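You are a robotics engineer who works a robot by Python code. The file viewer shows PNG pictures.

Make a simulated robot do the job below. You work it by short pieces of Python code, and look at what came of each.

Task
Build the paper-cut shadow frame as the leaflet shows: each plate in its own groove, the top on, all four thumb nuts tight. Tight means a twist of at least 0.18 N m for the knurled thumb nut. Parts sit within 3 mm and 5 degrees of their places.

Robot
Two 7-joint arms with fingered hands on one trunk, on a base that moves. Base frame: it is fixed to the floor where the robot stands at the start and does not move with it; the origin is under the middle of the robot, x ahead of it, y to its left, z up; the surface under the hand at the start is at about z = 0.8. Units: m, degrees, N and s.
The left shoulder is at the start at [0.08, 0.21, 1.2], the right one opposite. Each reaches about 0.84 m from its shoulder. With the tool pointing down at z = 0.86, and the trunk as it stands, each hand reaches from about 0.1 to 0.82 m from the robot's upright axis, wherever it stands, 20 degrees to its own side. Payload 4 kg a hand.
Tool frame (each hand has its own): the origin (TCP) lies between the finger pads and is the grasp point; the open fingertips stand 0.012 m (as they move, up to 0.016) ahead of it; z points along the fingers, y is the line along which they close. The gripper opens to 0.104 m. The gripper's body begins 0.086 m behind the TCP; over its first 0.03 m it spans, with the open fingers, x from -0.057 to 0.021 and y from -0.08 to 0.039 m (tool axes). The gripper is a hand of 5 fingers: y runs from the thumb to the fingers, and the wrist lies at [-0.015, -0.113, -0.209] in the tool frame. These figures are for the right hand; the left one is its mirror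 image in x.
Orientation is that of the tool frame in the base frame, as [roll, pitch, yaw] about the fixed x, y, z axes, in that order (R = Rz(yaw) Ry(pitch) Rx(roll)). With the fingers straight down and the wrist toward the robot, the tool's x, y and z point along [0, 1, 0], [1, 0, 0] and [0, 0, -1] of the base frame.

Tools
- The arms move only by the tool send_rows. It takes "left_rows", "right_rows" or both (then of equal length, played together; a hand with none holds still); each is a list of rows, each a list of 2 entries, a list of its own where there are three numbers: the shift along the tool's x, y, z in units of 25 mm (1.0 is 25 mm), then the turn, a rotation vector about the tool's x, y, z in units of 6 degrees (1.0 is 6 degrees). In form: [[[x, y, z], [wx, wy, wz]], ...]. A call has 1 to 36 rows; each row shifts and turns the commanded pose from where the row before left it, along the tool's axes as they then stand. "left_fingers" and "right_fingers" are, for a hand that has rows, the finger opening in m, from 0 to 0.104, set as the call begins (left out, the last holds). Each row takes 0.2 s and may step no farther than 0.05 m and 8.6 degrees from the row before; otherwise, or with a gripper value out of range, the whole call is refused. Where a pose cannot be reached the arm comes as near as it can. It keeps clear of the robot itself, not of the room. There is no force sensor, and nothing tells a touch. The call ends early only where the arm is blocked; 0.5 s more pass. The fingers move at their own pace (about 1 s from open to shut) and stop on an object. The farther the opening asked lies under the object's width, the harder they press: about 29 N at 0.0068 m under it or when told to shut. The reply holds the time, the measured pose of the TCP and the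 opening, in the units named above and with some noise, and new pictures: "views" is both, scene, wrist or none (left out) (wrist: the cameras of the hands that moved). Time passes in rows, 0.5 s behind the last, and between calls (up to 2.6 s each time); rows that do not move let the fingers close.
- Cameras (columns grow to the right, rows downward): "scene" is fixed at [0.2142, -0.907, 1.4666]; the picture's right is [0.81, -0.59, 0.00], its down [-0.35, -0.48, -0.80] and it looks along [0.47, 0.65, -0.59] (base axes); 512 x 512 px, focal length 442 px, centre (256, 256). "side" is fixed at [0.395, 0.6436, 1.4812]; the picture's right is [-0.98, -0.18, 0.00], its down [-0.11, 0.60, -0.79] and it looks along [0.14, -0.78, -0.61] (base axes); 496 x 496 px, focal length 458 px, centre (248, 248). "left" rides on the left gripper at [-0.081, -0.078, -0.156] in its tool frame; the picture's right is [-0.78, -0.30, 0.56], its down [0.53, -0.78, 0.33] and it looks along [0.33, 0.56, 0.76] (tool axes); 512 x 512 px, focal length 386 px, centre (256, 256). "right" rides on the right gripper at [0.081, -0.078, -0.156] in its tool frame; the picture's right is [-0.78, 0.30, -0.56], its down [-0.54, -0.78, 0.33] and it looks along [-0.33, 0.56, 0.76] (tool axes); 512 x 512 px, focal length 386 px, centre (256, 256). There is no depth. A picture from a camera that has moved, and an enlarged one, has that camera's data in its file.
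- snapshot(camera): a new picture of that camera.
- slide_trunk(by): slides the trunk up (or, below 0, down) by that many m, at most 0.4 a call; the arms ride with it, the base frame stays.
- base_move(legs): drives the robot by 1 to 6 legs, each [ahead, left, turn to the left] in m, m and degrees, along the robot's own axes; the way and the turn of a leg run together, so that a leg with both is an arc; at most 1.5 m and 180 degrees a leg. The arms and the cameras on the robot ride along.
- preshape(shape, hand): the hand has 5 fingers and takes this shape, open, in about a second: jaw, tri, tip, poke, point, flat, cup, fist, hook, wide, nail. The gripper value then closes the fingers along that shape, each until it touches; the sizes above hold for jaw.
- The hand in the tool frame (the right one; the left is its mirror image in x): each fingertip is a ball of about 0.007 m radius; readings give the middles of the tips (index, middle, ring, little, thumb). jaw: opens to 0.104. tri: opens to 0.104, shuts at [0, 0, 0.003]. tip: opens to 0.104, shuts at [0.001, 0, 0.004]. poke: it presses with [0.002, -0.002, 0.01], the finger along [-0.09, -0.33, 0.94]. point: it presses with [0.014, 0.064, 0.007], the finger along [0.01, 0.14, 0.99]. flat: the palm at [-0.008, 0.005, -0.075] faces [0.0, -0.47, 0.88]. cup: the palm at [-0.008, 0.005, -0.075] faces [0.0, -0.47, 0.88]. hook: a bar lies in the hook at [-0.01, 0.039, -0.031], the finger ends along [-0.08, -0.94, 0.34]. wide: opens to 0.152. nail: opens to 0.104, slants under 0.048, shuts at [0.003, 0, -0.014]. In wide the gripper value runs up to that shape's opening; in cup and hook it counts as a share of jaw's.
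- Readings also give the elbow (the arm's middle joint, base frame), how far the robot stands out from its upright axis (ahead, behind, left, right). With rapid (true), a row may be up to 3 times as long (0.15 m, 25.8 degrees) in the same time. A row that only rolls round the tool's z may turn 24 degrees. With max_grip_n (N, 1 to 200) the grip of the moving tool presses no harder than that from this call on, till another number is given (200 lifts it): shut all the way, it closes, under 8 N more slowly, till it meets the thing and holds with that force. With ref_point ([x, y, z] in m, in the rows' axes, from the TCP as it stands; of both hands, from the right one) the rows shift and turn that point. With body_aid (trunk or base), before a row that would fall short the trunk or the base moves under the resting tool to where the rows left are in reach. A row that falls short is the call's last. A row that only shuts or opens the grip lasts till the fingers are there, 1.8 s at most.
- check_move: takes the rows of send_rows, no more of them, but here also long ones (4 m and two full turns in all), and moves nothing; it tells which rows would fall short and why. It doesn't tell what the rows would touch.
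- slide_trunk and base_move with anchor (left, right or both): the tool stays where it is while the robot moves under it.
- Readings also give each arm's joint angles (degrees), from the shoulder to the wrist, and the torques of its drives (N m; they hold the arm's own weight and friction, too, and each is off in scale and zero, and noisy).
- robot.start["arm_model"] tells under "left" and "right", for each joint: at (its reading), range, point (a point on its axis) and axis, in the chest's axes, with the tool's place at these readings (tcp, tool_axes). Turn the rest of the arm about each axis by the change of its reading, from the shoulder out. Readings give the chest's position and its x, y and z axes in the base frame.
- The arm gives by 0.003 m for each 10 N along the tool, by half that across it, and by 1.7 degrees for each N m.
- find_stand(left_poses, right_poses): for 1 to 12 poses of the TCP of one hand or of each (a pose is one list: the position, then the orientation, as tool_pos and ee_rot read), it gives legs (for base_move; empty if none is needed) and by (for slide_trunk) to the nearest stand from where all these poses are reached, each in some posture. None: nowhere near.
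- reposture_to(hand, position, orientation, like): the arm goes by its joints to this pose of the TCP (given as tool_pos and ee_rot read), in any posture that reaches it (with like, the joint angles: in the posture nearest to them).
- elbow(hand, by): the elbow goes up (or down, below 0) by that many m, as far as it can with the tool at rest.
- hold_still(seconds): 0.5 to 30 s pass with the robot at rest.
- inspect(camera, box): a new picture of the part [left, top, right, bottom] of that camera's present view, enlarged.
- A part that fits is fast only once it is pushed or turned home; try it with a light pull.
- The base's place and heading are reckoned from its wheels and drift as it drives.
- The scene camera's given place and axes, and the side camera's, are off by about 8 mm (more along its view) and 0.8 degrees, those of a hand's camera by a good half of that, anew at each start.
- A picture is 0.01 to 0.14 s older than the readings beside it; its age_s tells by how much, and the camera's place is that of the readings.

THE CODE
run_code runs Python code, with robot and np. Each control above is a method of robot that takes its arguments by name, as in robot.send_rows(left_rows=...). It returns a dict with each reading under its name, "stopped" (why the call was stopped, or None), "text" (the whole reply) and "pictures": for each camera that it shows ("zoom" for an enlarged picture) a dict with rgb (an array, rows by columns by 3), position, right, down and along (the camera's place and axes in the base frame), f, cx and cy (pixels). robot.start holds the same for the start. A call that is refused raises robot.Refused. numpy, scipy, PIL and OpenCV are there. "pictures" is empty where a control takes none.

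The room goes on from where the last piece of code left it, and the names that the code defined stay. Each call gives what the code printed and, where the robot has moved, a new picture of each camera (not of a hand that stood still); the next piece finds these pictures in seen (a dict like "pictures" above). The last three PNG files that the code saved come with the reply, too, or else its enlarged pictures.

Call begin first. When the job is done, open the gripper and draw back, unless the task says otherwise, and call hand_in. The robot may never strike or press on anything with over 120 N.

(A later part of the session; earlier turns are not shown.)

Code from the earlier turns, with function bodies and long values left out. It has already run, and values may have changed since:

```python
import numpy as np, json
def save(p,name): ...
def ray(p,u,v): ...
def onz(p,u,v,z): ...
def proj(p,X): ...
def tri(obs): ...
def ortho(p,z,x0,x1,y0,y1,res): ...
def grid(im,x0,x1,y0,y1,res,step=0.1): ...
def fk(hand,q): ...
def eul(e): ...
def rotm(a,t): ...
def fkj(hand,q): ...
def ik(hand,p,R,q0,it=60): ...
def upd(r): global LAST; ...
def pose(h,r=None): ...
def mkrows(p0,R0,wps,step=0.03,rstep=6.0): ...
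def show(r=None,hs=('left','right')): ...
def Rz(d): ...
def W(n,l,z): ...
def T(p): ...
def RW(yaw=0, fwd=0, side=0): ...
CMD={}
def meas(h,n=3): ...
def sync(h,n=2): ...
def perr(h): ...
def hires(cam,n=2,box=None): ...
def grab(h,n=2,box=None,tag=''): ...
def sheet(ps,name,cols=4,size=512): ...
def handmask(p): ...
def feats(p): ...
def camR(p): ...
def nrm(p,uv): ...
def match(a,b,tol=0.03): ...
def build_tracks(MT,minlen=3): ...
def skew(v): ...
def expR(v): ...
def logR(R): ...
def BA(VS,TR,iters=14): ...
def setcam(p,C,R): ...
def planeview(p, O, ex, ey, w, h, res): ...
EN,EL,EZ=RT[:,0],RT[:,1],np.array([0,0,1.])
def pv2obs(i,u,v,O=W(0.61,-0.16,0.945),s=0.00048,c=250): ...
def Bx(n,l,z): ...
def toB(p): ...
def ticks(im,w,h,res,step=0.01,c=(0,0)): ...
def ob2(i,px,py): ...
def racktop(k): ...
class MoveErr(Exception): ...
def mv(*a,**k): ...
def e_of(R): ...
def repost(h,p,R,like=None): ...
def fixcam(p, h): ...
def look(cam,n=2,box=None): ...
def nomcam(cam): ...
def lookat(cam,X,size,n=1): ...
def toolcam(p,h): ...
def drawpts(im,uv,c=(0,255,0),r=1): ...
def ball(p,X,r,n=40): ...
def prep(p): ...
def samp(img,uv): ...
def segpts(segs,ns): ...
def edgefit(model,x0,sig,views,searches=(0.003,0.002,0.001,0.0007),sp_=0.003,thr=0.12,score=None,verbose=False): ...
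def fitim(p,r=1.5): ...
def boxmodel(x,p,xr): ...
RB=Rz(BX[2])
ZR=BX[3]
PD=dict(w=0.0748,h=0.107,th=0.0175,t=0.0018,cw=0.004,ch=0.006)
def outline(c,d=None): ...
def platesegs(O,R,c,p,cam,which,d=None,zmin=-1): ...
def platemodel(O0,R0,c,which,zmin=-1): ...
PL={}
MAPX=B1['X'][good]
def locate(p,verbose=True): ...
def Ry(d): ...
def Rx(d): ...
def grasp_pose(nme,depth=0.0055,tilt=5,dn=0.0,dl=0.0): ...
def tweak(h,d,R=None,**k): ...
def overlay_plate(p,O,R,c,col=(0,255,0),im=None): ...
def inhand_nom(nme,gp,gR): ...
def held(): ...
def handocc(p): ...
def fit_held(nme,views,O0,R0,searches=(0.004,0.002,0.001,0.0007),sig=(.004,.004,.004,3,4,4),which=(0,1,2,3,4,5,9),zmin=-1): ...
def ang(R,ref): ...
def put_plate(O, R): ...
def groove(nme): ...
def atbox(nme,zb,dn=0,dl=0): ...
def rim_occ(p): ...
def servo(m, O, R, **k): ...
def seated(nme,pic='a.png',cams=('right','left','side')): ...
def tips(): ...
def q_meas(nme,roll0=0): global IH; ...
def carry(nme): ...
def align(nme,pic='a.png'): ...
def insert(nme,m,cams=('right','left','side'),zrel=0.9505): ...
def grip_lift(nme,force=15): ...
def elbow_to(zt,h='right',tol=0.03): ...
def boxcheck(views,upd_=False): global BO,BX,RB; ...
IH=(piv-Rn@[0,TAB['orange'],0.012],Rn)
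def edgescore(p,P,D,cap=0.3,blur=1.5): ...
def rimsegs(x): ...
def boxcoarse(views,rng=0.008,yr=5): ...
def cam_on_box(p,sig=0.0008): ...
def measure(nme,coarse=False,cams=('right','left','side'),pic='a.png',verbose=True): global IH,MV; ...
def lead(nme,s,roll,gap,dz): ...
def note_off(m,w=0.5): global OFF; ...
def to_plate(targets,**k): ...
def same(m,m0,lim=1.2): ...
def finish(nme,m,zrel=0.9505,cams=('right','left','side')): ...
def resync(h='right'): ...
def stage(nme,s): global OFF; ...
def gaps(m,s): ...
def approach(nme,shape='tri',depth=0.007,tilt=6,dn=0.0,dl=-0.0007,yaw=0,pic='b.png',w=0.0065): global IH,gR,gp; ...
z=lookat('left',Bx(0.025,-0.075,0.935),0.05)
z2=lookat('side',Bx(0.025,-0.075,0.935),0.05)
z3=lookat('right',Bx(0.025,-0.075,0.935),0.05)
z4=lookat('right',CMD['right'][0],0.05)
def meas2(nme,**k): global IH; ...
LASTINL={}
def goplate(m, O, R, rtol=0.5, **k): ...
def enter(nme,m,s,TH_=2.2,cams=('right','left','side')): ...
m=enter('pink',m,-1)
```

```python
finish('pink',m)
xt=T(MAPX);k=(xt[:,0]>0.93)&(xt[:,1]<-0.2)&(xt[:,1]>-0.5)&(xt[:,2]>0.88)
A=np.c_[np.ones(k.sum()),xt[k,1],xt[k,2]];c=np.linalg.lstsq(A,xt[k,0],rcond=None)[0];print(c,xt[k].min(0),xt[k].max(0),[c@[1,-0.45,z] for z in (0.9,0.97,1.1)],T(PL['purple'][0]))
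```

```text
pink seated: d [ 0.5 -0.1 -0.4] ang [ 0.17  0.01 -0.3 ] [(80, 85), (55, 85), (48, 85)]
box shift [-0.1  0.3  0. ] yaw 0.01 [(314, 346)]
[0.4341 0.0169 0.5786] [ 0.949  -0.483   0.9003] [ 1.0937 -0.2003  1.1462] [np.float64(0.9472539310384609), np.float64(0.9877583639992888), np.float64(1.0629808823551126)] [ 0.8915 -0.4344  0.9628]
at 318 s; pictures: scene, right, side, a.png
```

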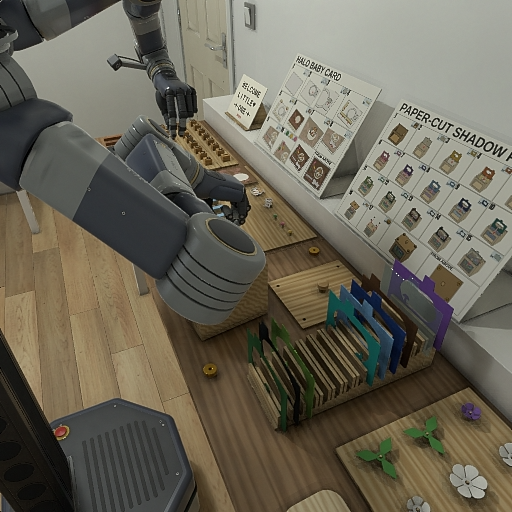

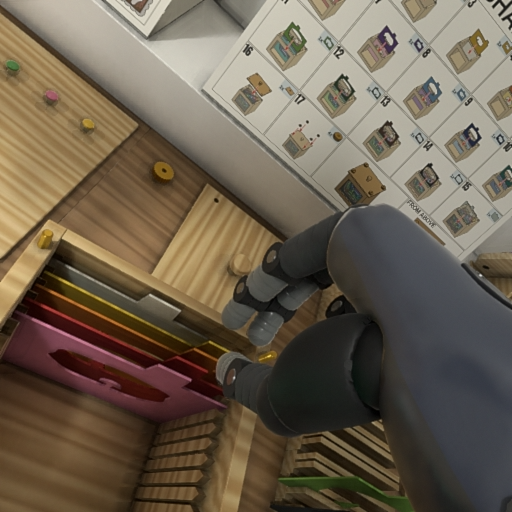

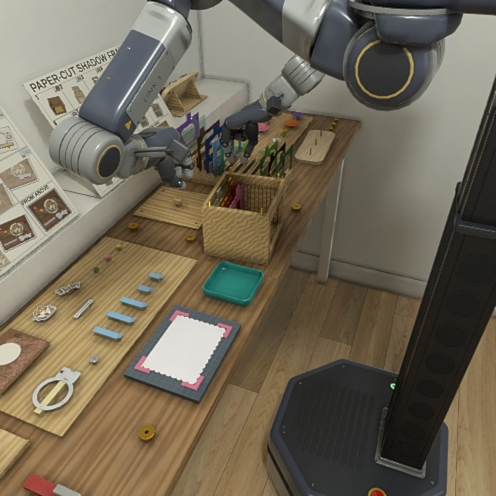

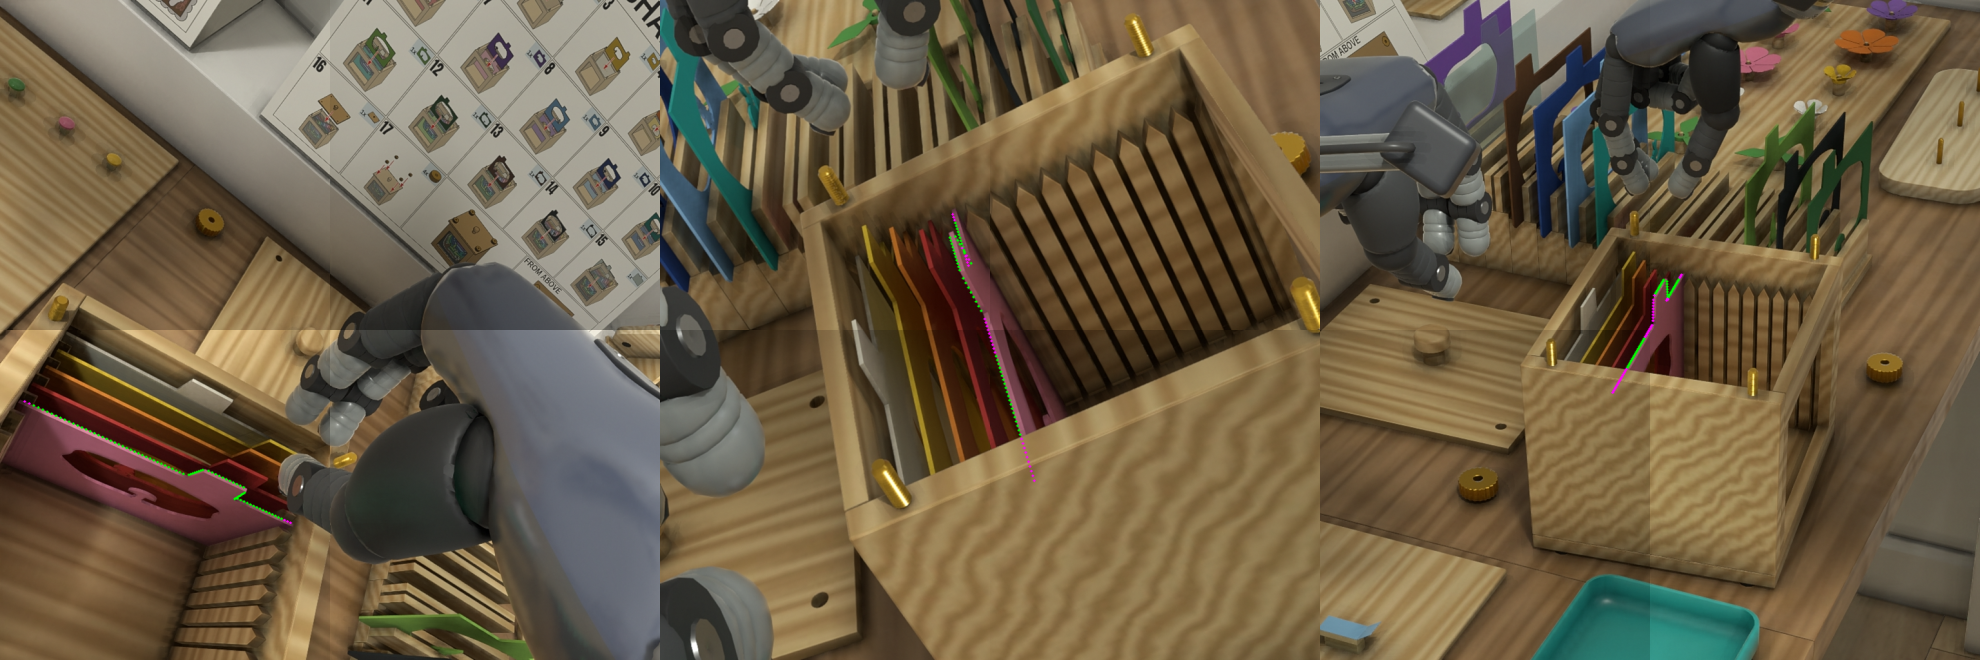

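```python
resync()
approach('purple',dn=0.0005);grip_lift('purple');carry('purple');m=stage('purple',-1)
```

```text
purple hand err [-0.   0.2 -0.8] plate shift [-0.  -0.1  0. ] [(61, 99)] w 0.0063
w 0.0063 tips [0.0096, 0.0099, 0.0038] [-0.0088, 0.0105, 0.0044] [-0.0001, -0.0109, 0.0028] (array([ 2.2,  0.8, -1.5]), array([ 0.1 ,  0.2 , -0.06]))
w 0.0001 tips [0.0087, 0.0062, 0.0033] [-0.0106, 0.0065, 0.0027] [-0.0005, -0.0059, 0.0023] (array([ 2.3,  0.6, -1.2]), array([-0.  , -0.  , -0.06]))
w 0.0001 tips [0.0087, 0.0062, 0.0033] [-0.0106, 0.0065, 0.0027] [-0.0005, -0.0059, 0.0023] (array([ 1.2, -0.2,  0.8]), array([-0.1 ,  0.  , -0.06]))
lifted [0.12 0.53 0.15] [ 1.1 -0.3 43. ] [(25, 56)]
right [0.5745, -0.2775, 1.0974] [174.1, 0.3, 84.9] w 0.0001 q [33.4, 80.4, -96.6, 130.2, 35.2, -92.1, 90.3] el [0.4395, -0.5784, 1.283]
elbow [0.4242, -0.5743, 1.2359] [34.4, 71.1, -92.8, 130.1, 30.2, -96.8, 82.4]
purple: dn -2.5 1.4 gap 3.7 -1.7 z-rim 40.6 43.4 top dn -0.0 ang [-1.05  0.29  1.49] ih [13.8 -0.8 13. ] [-0.84  6.23  1.34] [104, 125, 105] cam [ 0.2 -0.  -0.2] [0.  0.7 0.8] [ 0.   0.  -0.1]
purple: dn 1.3 1.3 gap -0.7 2.8 z-rim 12.8 6.1 top dn 0.3 ang [ 2.55 -0.56 -0.  ] ih [13.8 -0.9 12.9] [-0.97  6.08  1.33] [115, 118, 115] cam [ 0.2 -0.  -0.1] [-0.   0.6  0.8] [ 0.  -0.  -0.1]
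at 337 s; pictures: scene, right, side, b.png, a.png
```

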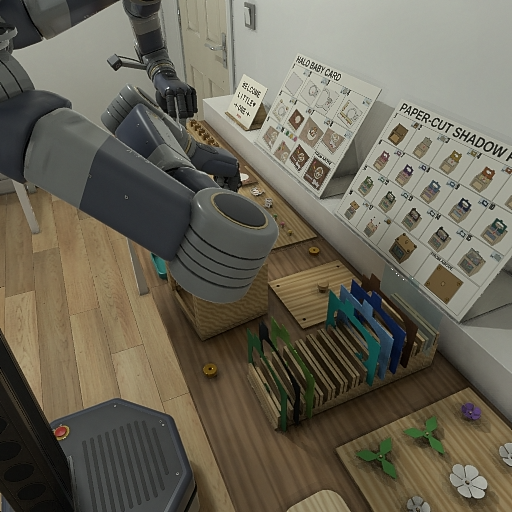

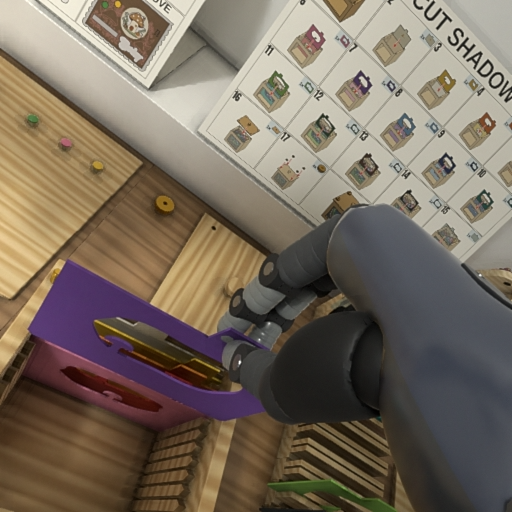

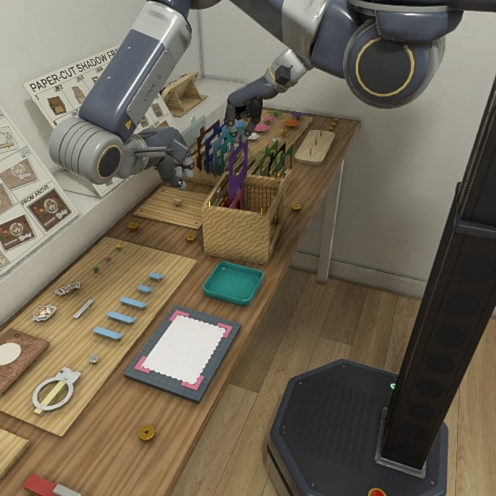

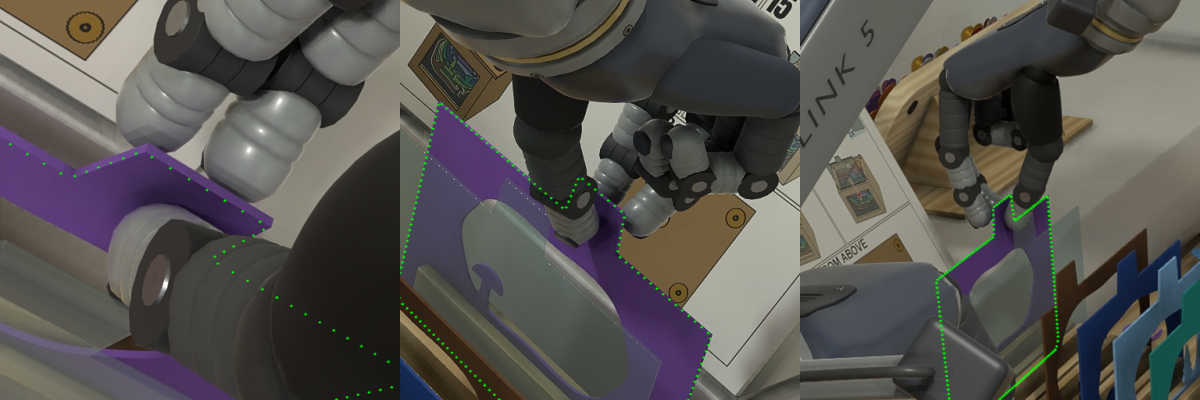

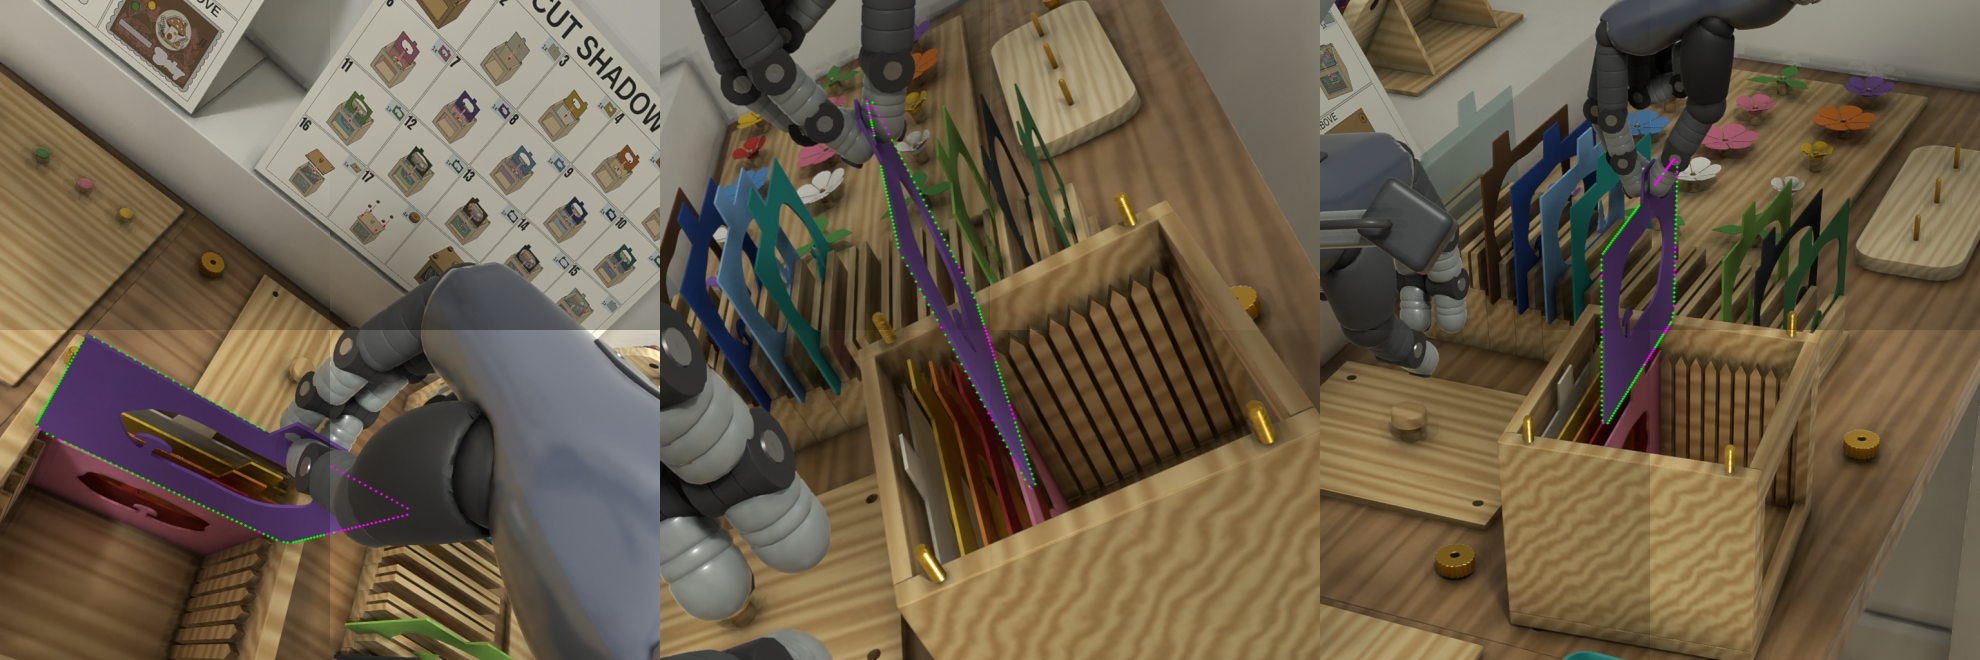

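```python
m=enter('purple',m,-1);finish('purple',m)
```

```text
purple: dn 1.8 1.8 gap 1.8 0.4 z-rim 4.6 -2.0 top dn 0.7 ang [ 2.49 -0.6  -0.02] ih [13.8 -0.9 12.8] [-0.97  6.13  1.33] [115, 116, 96] cam [ 0.1  0.  -0.1] [-0.2  0.6  0.7] [ 0.  -0.  -0.1]
purple: dn 1.3 1.3 gap 1.6 0.6 z-rim -3.7 -10.4 top dn 0.2 ang [ 2.57 -0.57 -0.03] ih [13.8 -0.9 12.4] [-0.9   6.11  1.31] [87, 112, 100] cam [0.1 0.1 0.1] [-0.   0.6  0.9] [ 0.1 -0.  -0.1]
purple: dn 0.1 -0.1 gap 0.4 1.6 z-rim -13.5 -13.4 top dn 0.1 ang [-0.02  0.02 -0.09] ih [13.7 -0.8 13. ] [-1.13  6.1   1.29] [109, 104, 93] cam [ 0.2 -0.  -0.1] [-0.1  0.6  0.9] [ 0.  -0.  -0.1]
purple: dn -0.2 -0.4 gap 0.7 1.3 z-rim -28.0 -28.6 top dn -0.2 ang [ 0.24  0.06 -0.09] ih [13.7 -0.8 13. ] [-0.9   6.11  1.26] [106, 93, 87] cam [ 0.2 -0.  -0.1] [-0.   0.6  0.9] [ 0.  -0.  -0.1]
purple: dn 0.7 0.4 gap 1.9 0.1 z-rim -41.5 -41.9 top dn 0.5 ang [ 0.17 -0.02 -0.1 ] ih [13.8 -0.8 13.1] [-0.96  6.06  1.23] [91, 82, 79] cam [ 0.2 -0.  -0.1] [-0.   0.4  0.9] [ 0.  -0.  -0.1]
purple seated: d [ 0.5 -0.5 -0.3] ang [ 0.1   0.09 -0.07] [(79, 84), (51, 84), (41, 84)]
box shift [-0.1  0.2  0. ] yaw 0.02 [(302, 346)]
at 352 s; pictures: scene, right, side, a.png
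```

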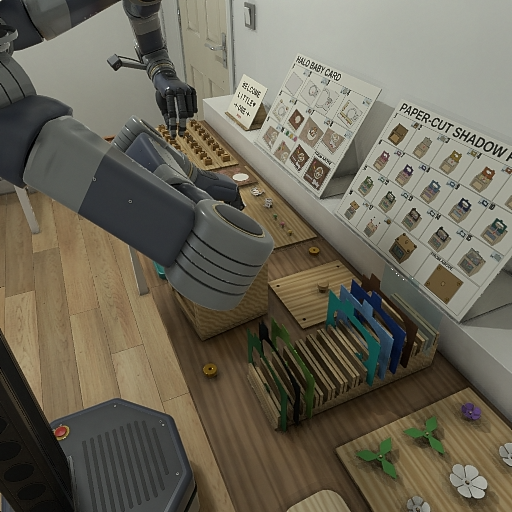

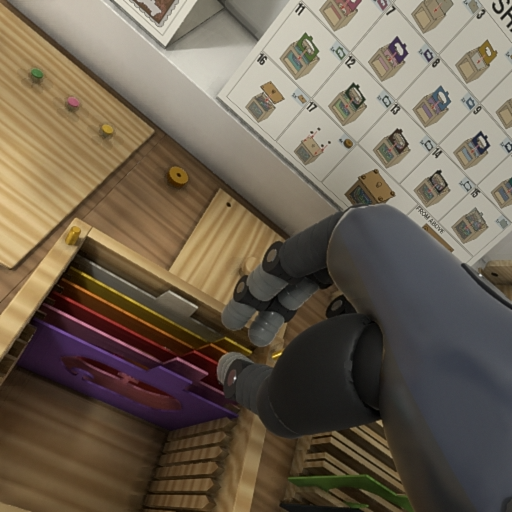

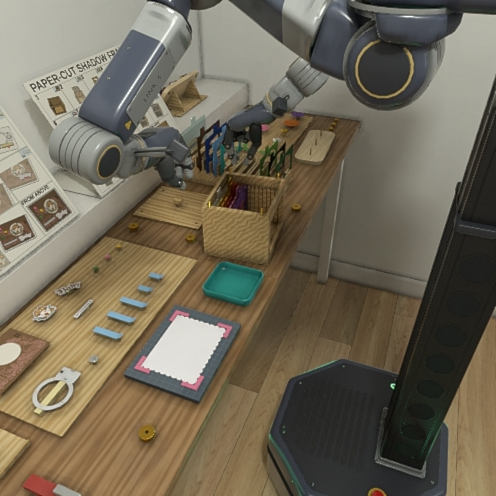

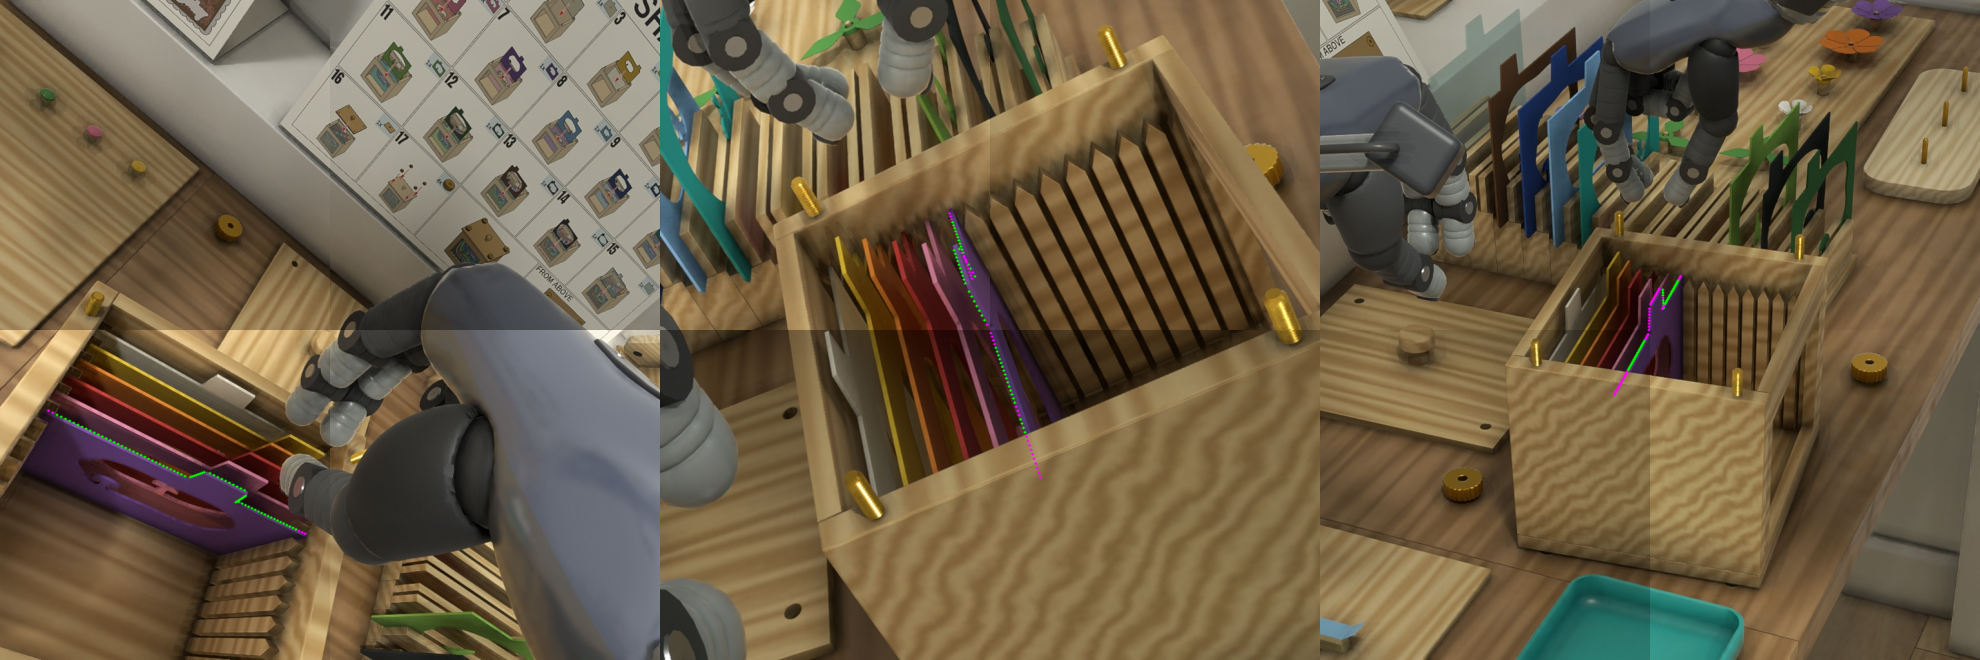

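```python
resync()
approach('lblue',depth=0.0055,dn=-0.0009,dl=-0.001);grip_lift('lblue');carry('lblue');m=stage('lblue',-1)
```

```text
lblue hand err [ 0.5 -0.3 -1.1] plate shift [ 0.1 -0.3 -0. ] [(53, 99)] w 0.0064
w 0.0064 tips [0.0092, 0.0101, 0.0042] [-0.0088, 0.0108, 0.0038] [-0.0001, -0.0117, 0.0034] (array([ 1.1, -0.2,  0.3]), array([ 0.  ,  0.1 , -0.06]))
w 0.0 tips [0.008, 0.0047, 0.0041] [-0.009, 0.0057, 0.0032] [-0.0003, -0.0058, 0.0017] (array([ 0.8, -0. ,  0.3]), array([ 0.  ,  0.1 , -0.16]))
w 0.0 tips [0.008, 0.0047, 0.0041] [-0.009, 0.0057, 0.0032] [-0.0003, -0.0058, 0.0017] (array([ 0.4, -0.5,  0.1]), array([ 0.  ,  0.1 , -0.16]))
lifted [0.04 0.05 0.04] [-0.5  0.5 40.6] [(24, 56)]
right [0.5633, -0.269, 1.0987] [174.1, 0.2, 84.9] w 0.0 q [30.0, 85.2, -101.5, 131.2, 36.1, -90.6, 98.5] el [0.4533, -0.5693, 1.3199]
elbow [0.4315, -0.5649, 1.2344] [32.3, 69.4, -94.5, 131.1, 27.9, -99.1, 84.8]
lblue: dn -2.7 -0.7 gap 0.2 1.9 z-rim 40.0 38.0 top dn -1.4 ang [0.78 0.17 0.76] ih [ 6.1 -0.8 16.9] [0.84 5.92 0.65] [103, 122, 102] cam [ 0.2 -0.1 -0.3] [-0.1  0.6  1.1] [ 0.   0.  -0.1]
lblue: dn 1.6 1.8 gap -1.9 4.0 z-rim 12.7 6.0 top dn 1.1 ang [ 2.56 -0.29  0.08] ih [ 6.  -0.5 16.7] [0.82 5.95 0.48] [102, 125, 113] cam [ 0.2 -0.1 -0.2] [-0.1  0.6  0.9] [-0. -0. -0.]
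at 370 s; pictures: scene, right, side, b.png, a.png
```

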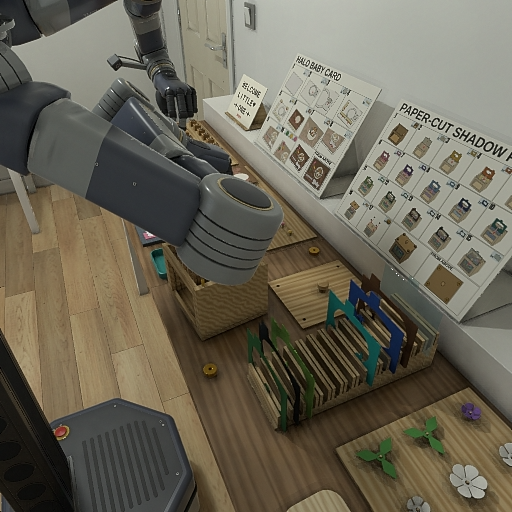

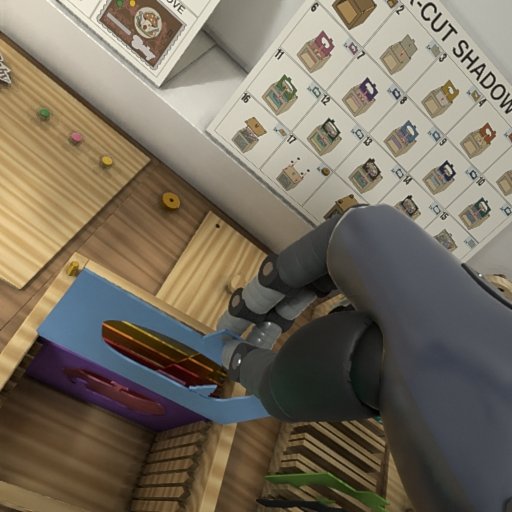

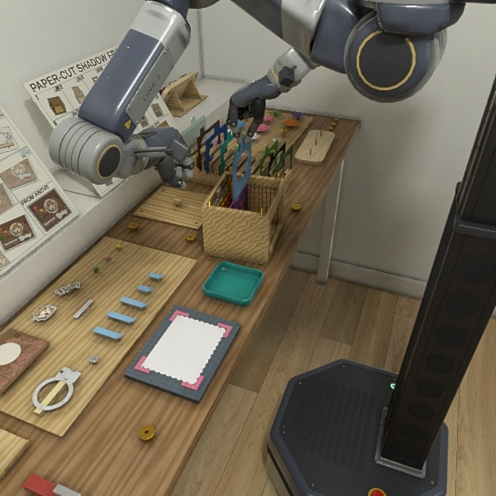

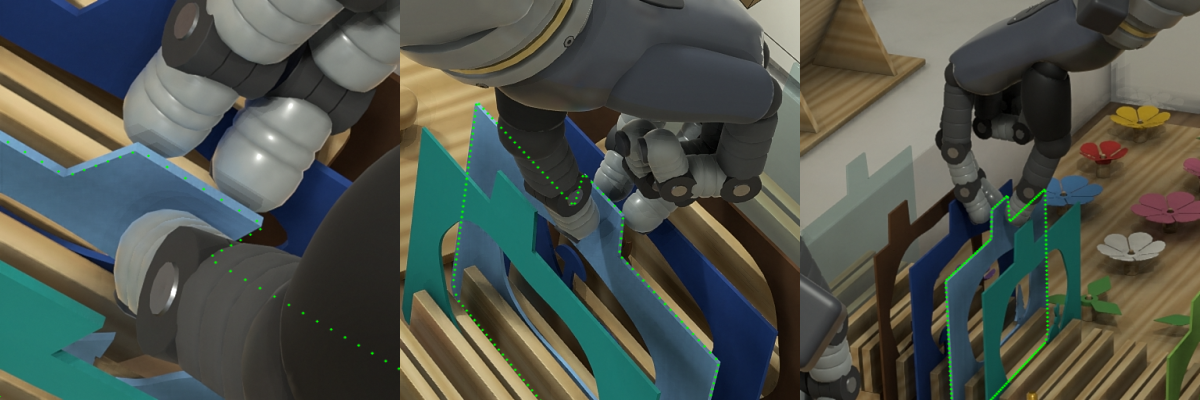

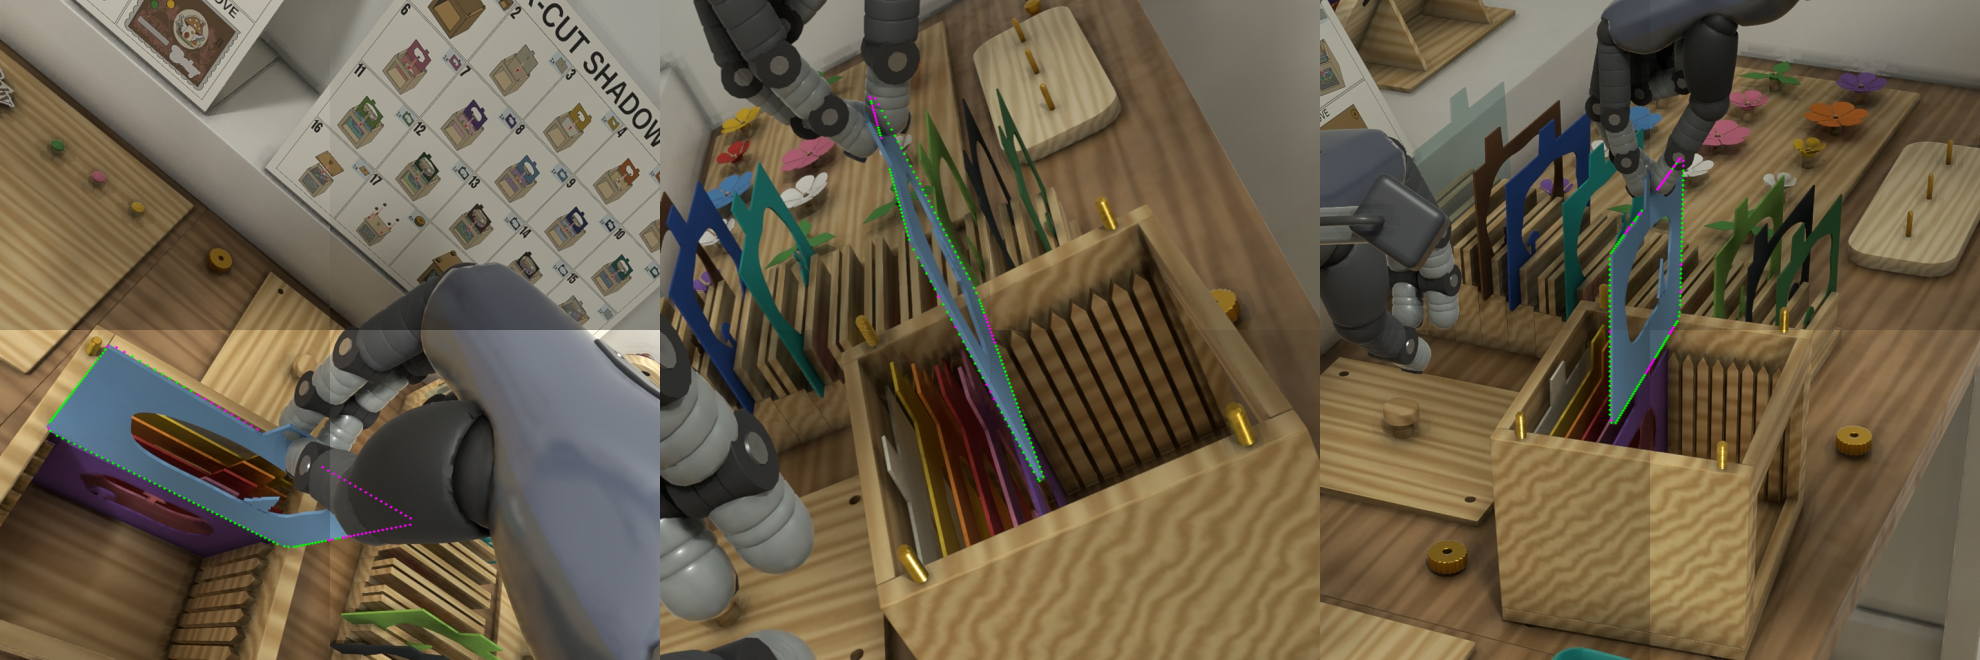

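```python
m=enter('lblue',m,-1);finish('lblue',m)
```

```text
lblue: dn 0.9 -0.6 gap 3.8 -1.7 z-rim 3.2 -2.3 top dn -0.6 ang [ 2.09 -0.43 -0.57] ih [ 5.8 -0.5 16.8] [ 0.32  5.83 -0.17] [102, 123, 117] cam [ 0.2 -0.2 -0.2] [-0.   0.5  0.8] [ 0.  -0.  -0.1]
lblue: dn 1.0 -0.3 gap 1.8 0.4 z-rim -2.9 -10.8 top dn -0.4 ang [ 3.02 -0.39 -0.52] ih [ 6.  -0.7 16.8] [ 1.25  5.86 -0.16] [117, 124, 119] cam [ 0.2 -0.2 -0.2] [-0.1  0.4  0.9] [ 0.  -0.  -0.1]
lblue: dn 1.0 -0.3 gap 1.8 0.4 z-rim -2.9 -10.9 top dn -0.4 ang [ 3.02 -0.4  -0.52] ih [ 6.  -0.7 16.8] [ 1.26  5.85 -0.16] [117, 120, 119] cam [ 0.2 -0.2 -0.2] [-0.1  0.4  0.9] [ 0.  -0.  -0.1]
lblue: dn -0.2 -1.4 gap 2.1 -0.1 z-rim -13.4 -11.4 top dn -1.5 ang [-0.79 -0.39 -0.44] ih [ 5.7 -0.6 16.5] [ 0.7   5.87 -0.09] [109, 113, 91] cam [ 0.2 -0.1 -0.2] [-0.   0.4  0.9] [ 0.  -0.  -0.1]
lblue: dn 0.5 -0.8 gap 1.4 0.6 z-rim -13.6 -12.7 top dn -0.4 ang [-0.34 -0.17 -0.51] ih [ 5.7 -0.6 16.7] [ 0.51  5.82 -0.05] [114, 112, 87] cam [ 0.2 -0.1  0.1] [-0.   0.5  0.8] [ 0.  -0.  -0.1]
lblue: dn -0.2 0.8 gap 0.4 1.6 z-rim -29.2 -28.8 top dn -0.2 ang [-0.15 -0.23  0.38] ih [ 5.8 -0.7 16.9] [0.69 5.76 0.3 ] [103, 100, 93] cam [ 0.2 -0.1 -0. ] [-0.   0.5  0.8] [-0.  0. -0.]
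lblue: dn -0.1 0.8 gap 1.2 0.8 z-rim -40.9 -40.9 top dn -0.6 ang [ 0.   -0.5   0.34] ih [ 5.8 -0.6 16.8] [0.85 5.48 0.29] [98, 92, 80] cam [ 0.3 -0.1 -0.2] [-0.   0.4  0.8] [-0.  -0.  -0.1]
lblue seated: d [ 0.8  0.5 -0.5] ang [0.16 0.1  0.01] [(79, 84), (61, 84), (44, 84)]
box shift [-0.1  0.1  0. ] yaw 0.02 [(290, 346)]
at 385 s; pictures: scene, right, side, a.png
```

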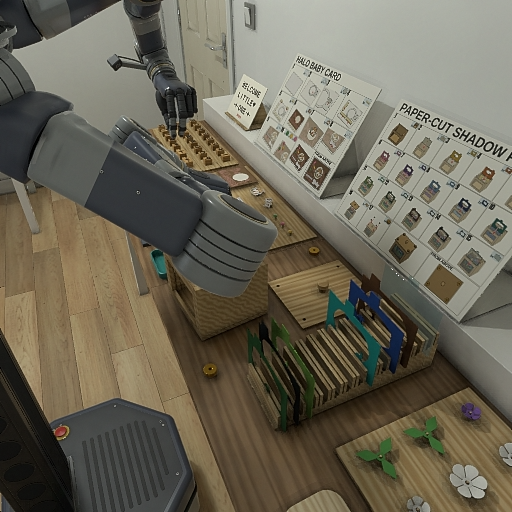

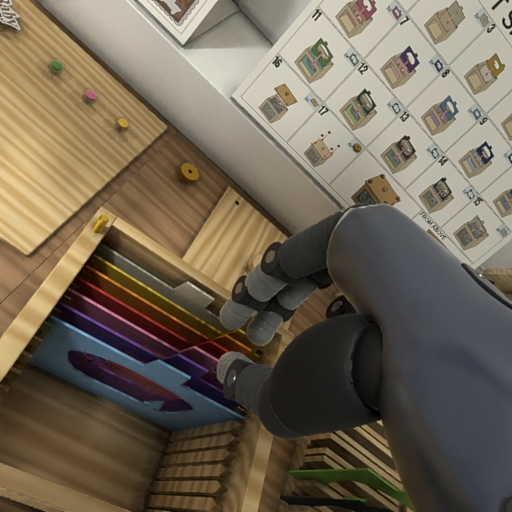

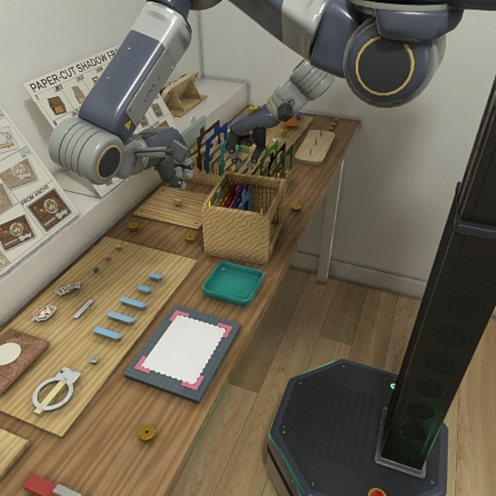

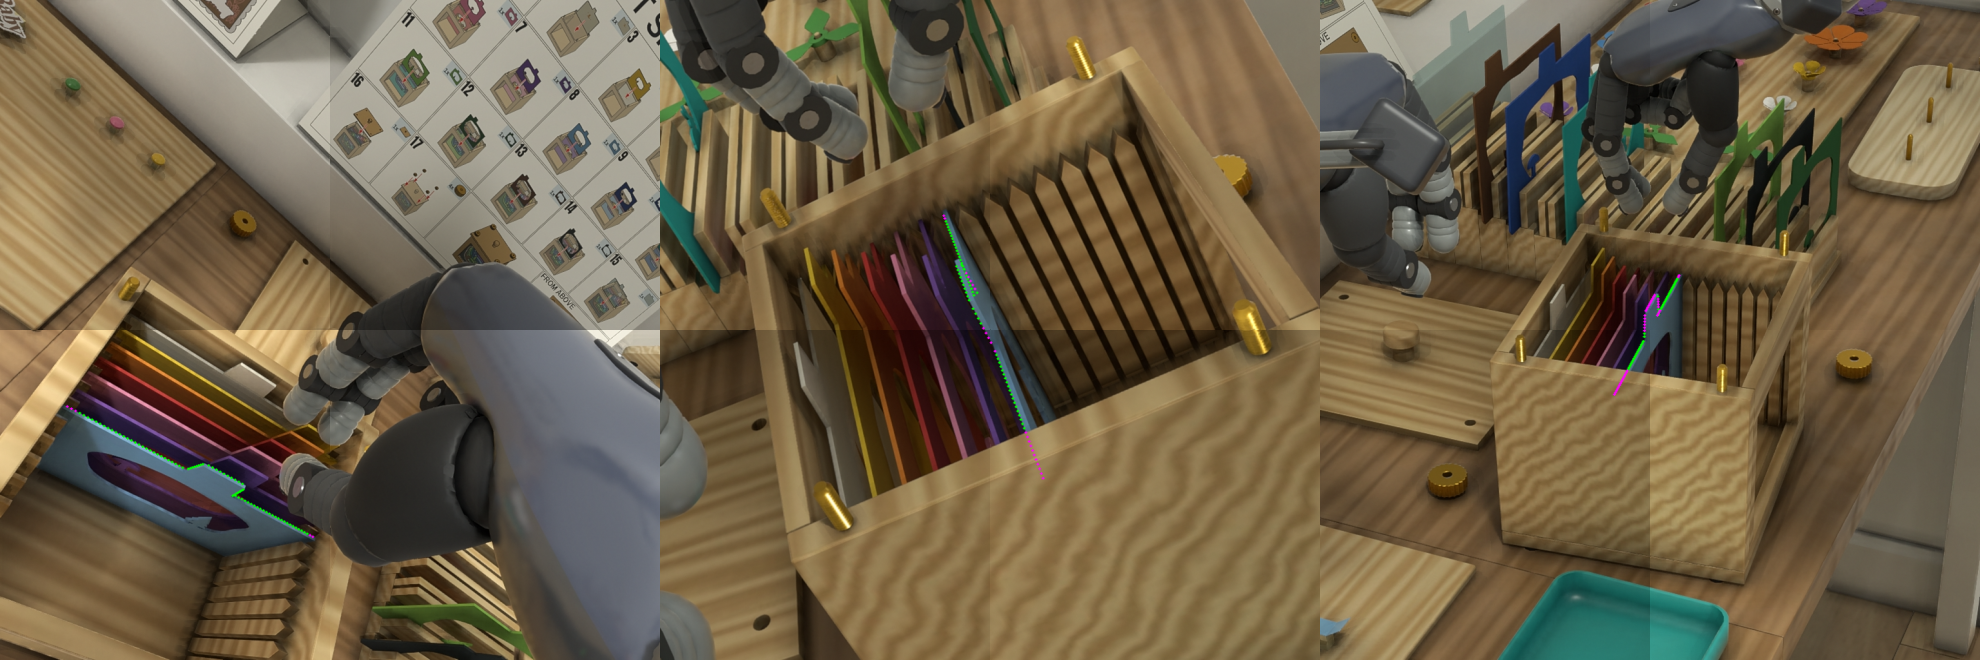

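```python
def enter(nme,m,s,TH_=2.2,cams=('right','left','side')):
    g=groove(nme);LASTINL[nme]=m['inl']
    for it in range(14):
        zl,zt=(m['bl'][2]-ZR,m['br'][2]-ZR) if s>0 else (m['br'][2]-ZR,m['bl'][2]-ZR)
        gl,gt=gaps(m,s);dn=max(abs(m['bl'][0]-g),abs(m['br'][0]-g));dnm=(m['bl'][0]+m['br'][0])/2-g
        if m['inl']<150: raise MoveErr('poor fit')
        if max(zl,zt)<-0.0018: break
        if zl>-0.001:      # leading corner still out
            if zl<0.001 and gl<0.0007: tweak('right',EZ*0.006,step=0.003,pad=1)
            elif gl>0.0014 and dn<0.0025 and 0.004<zt-zl<0.009:
                tweak('right',-EZ*(zl+0.0028),step=0.003);tweak('right',RB@[-dnm*0.6,s*(gl-0.0007)*0.7,0],step=0.0015,pad=1)
            else: goplate(m,*lead(nme,s,TH_,0.0028,0.004),step=0.003,rstep=0.8,pad=1)
        elif zt<0.0008 and gt<0.0005: tweak('right',EZ*0.0035,step=0.002,pad=1)
        elif dn>0.0025 or zt-zl>0.009: 
            tweak('right',EZ*(0.004-zl),step=0.003,pad=1)
        elif gt<0.0013: tweak('right',RB@[0,s*(0.0017-gt),0],step=0.0015,pad=1)
        else: tweak('right',-EZ*(zt+0.004),step=0.002,pad=1)
        m=meas2(nme,cams=cams)
    else: raise MoveErr('no entry')
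    for zz in(-0.013,-0.013,-0.028,-0.042):
        zc=max(m['bl'][2],m['br'][2])-ZR;dn=max(abs(m['bl'][0]-g),abs(m['br'][0]-g))
        if zz==-0.013 and abs(zc-zz)<0.002 and dn<0.0012 and abs(m['ang'][0])<0.7: continue
        if zz<-0.02 and dn>0.0022: raise MoveErr('off the groove')
        m0=m;goplate(m,*lead(nme,s,0,0.001,zz),step=0.003,rstep=0.6,pad=1)
        m=meas2(nme,cams=cams)
        if zz<-0.02 and (max(m['bl'][2],m['br'][2])-ZR>zz+0.004): raise MoveErr('plate held back')
    return m
resync()
approach('dblue');grip_lift('dblue');carry('dblue');m=stage('dblue',-1)
```

```text
dblue hand err [-0.1 -0.2 -0.2] plate shift [-2.5  2.   0. ] [(42, 98)] w 0.0054
w 0.0054 tips [0.0096, 0.0098, 0.0043] [-0.0097, 0.0101, 0.0037] [-0.0002, -0.0111, 0.0024] (array([ 0.6,  0.8, -0.4]), array([ 0.1 , -0.2 ,  0.04]))
w 0.0 tips [0.0092, 0.0063, 0.0037] [-0.0081, 0.006, 0.004] [-0.0006, -0.0046, 0.0027] (array([ 0.6,  0.7, -0.4]), array([ 0.1 , -0.2 ,  0.04]))
w 0.0 tips [0.0092, 0.0063, 0.0037] [-0.0067, 0.0061, 0.0043] [-0.0006, -0.0046, 0.0027] (array([ 2.1,  0.4, -0.2]), array([-0.  , -0.2 ,  0.14]))
lifted [ 0.11 -0.38 -0.05] [ 2.4  0.1 43.1] [(18, 56)]
right [0.5569, -0.2583, 1.0952] [174.1, -0.4, 84.9] w 0.0 q [26.8, 87.6, -98.8, 132.1, 39.9, -93.2, 101.1] el [0.4661, -0.5569, 1.3138]
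elbow [0.4491, -0.5515, 1.233] [28.5, 71.3, -92.3, 132.0, 30.4, -102.3, 87.8]
dblue: dn 4.1 -0.4 gap 2.8 -0.7 z-rim 41.3 40.5 top dn 1.7 ang [ 0.31 -0.07 -1.72] ih [-5.7  0.4 13.5] [-0.1   5.84 -1.73] [79, 110, 61] cam [ 0.2 -0.1 -0.2] [0.  0.6 0.7] [-0.   0.  -0.1]
dblue: dn -0.9 -0.2 gap 0.3 1.8 z-rim 12.5 8.1 top dn -0.7 ang [ 1.69 -0.07  0.25] ih [-5.2  0.4 12.5] [-0.71  5.76 -1.57] [96, 105, 96] cam [ 0.2 -0.1 -0.3] [-0.1  0.6  0.9] [-0.1 -0.   0. ]
dblue: dn 0.1 0.6 gap -0.4 2.4 z-rim 11.1 5.8 top dn 0.3 ang [2.05 0.   0.19] ih [-5.   0.4 12.3] [-1.08  5.59 -1.59] [83, 119, 83] cam [ 0.2 -0.1 -0.2] [-0.1  0.7  0.9] [-0. -0. -0.]
at 405 s; pictures: scene, right, side, b.png, a.png
```

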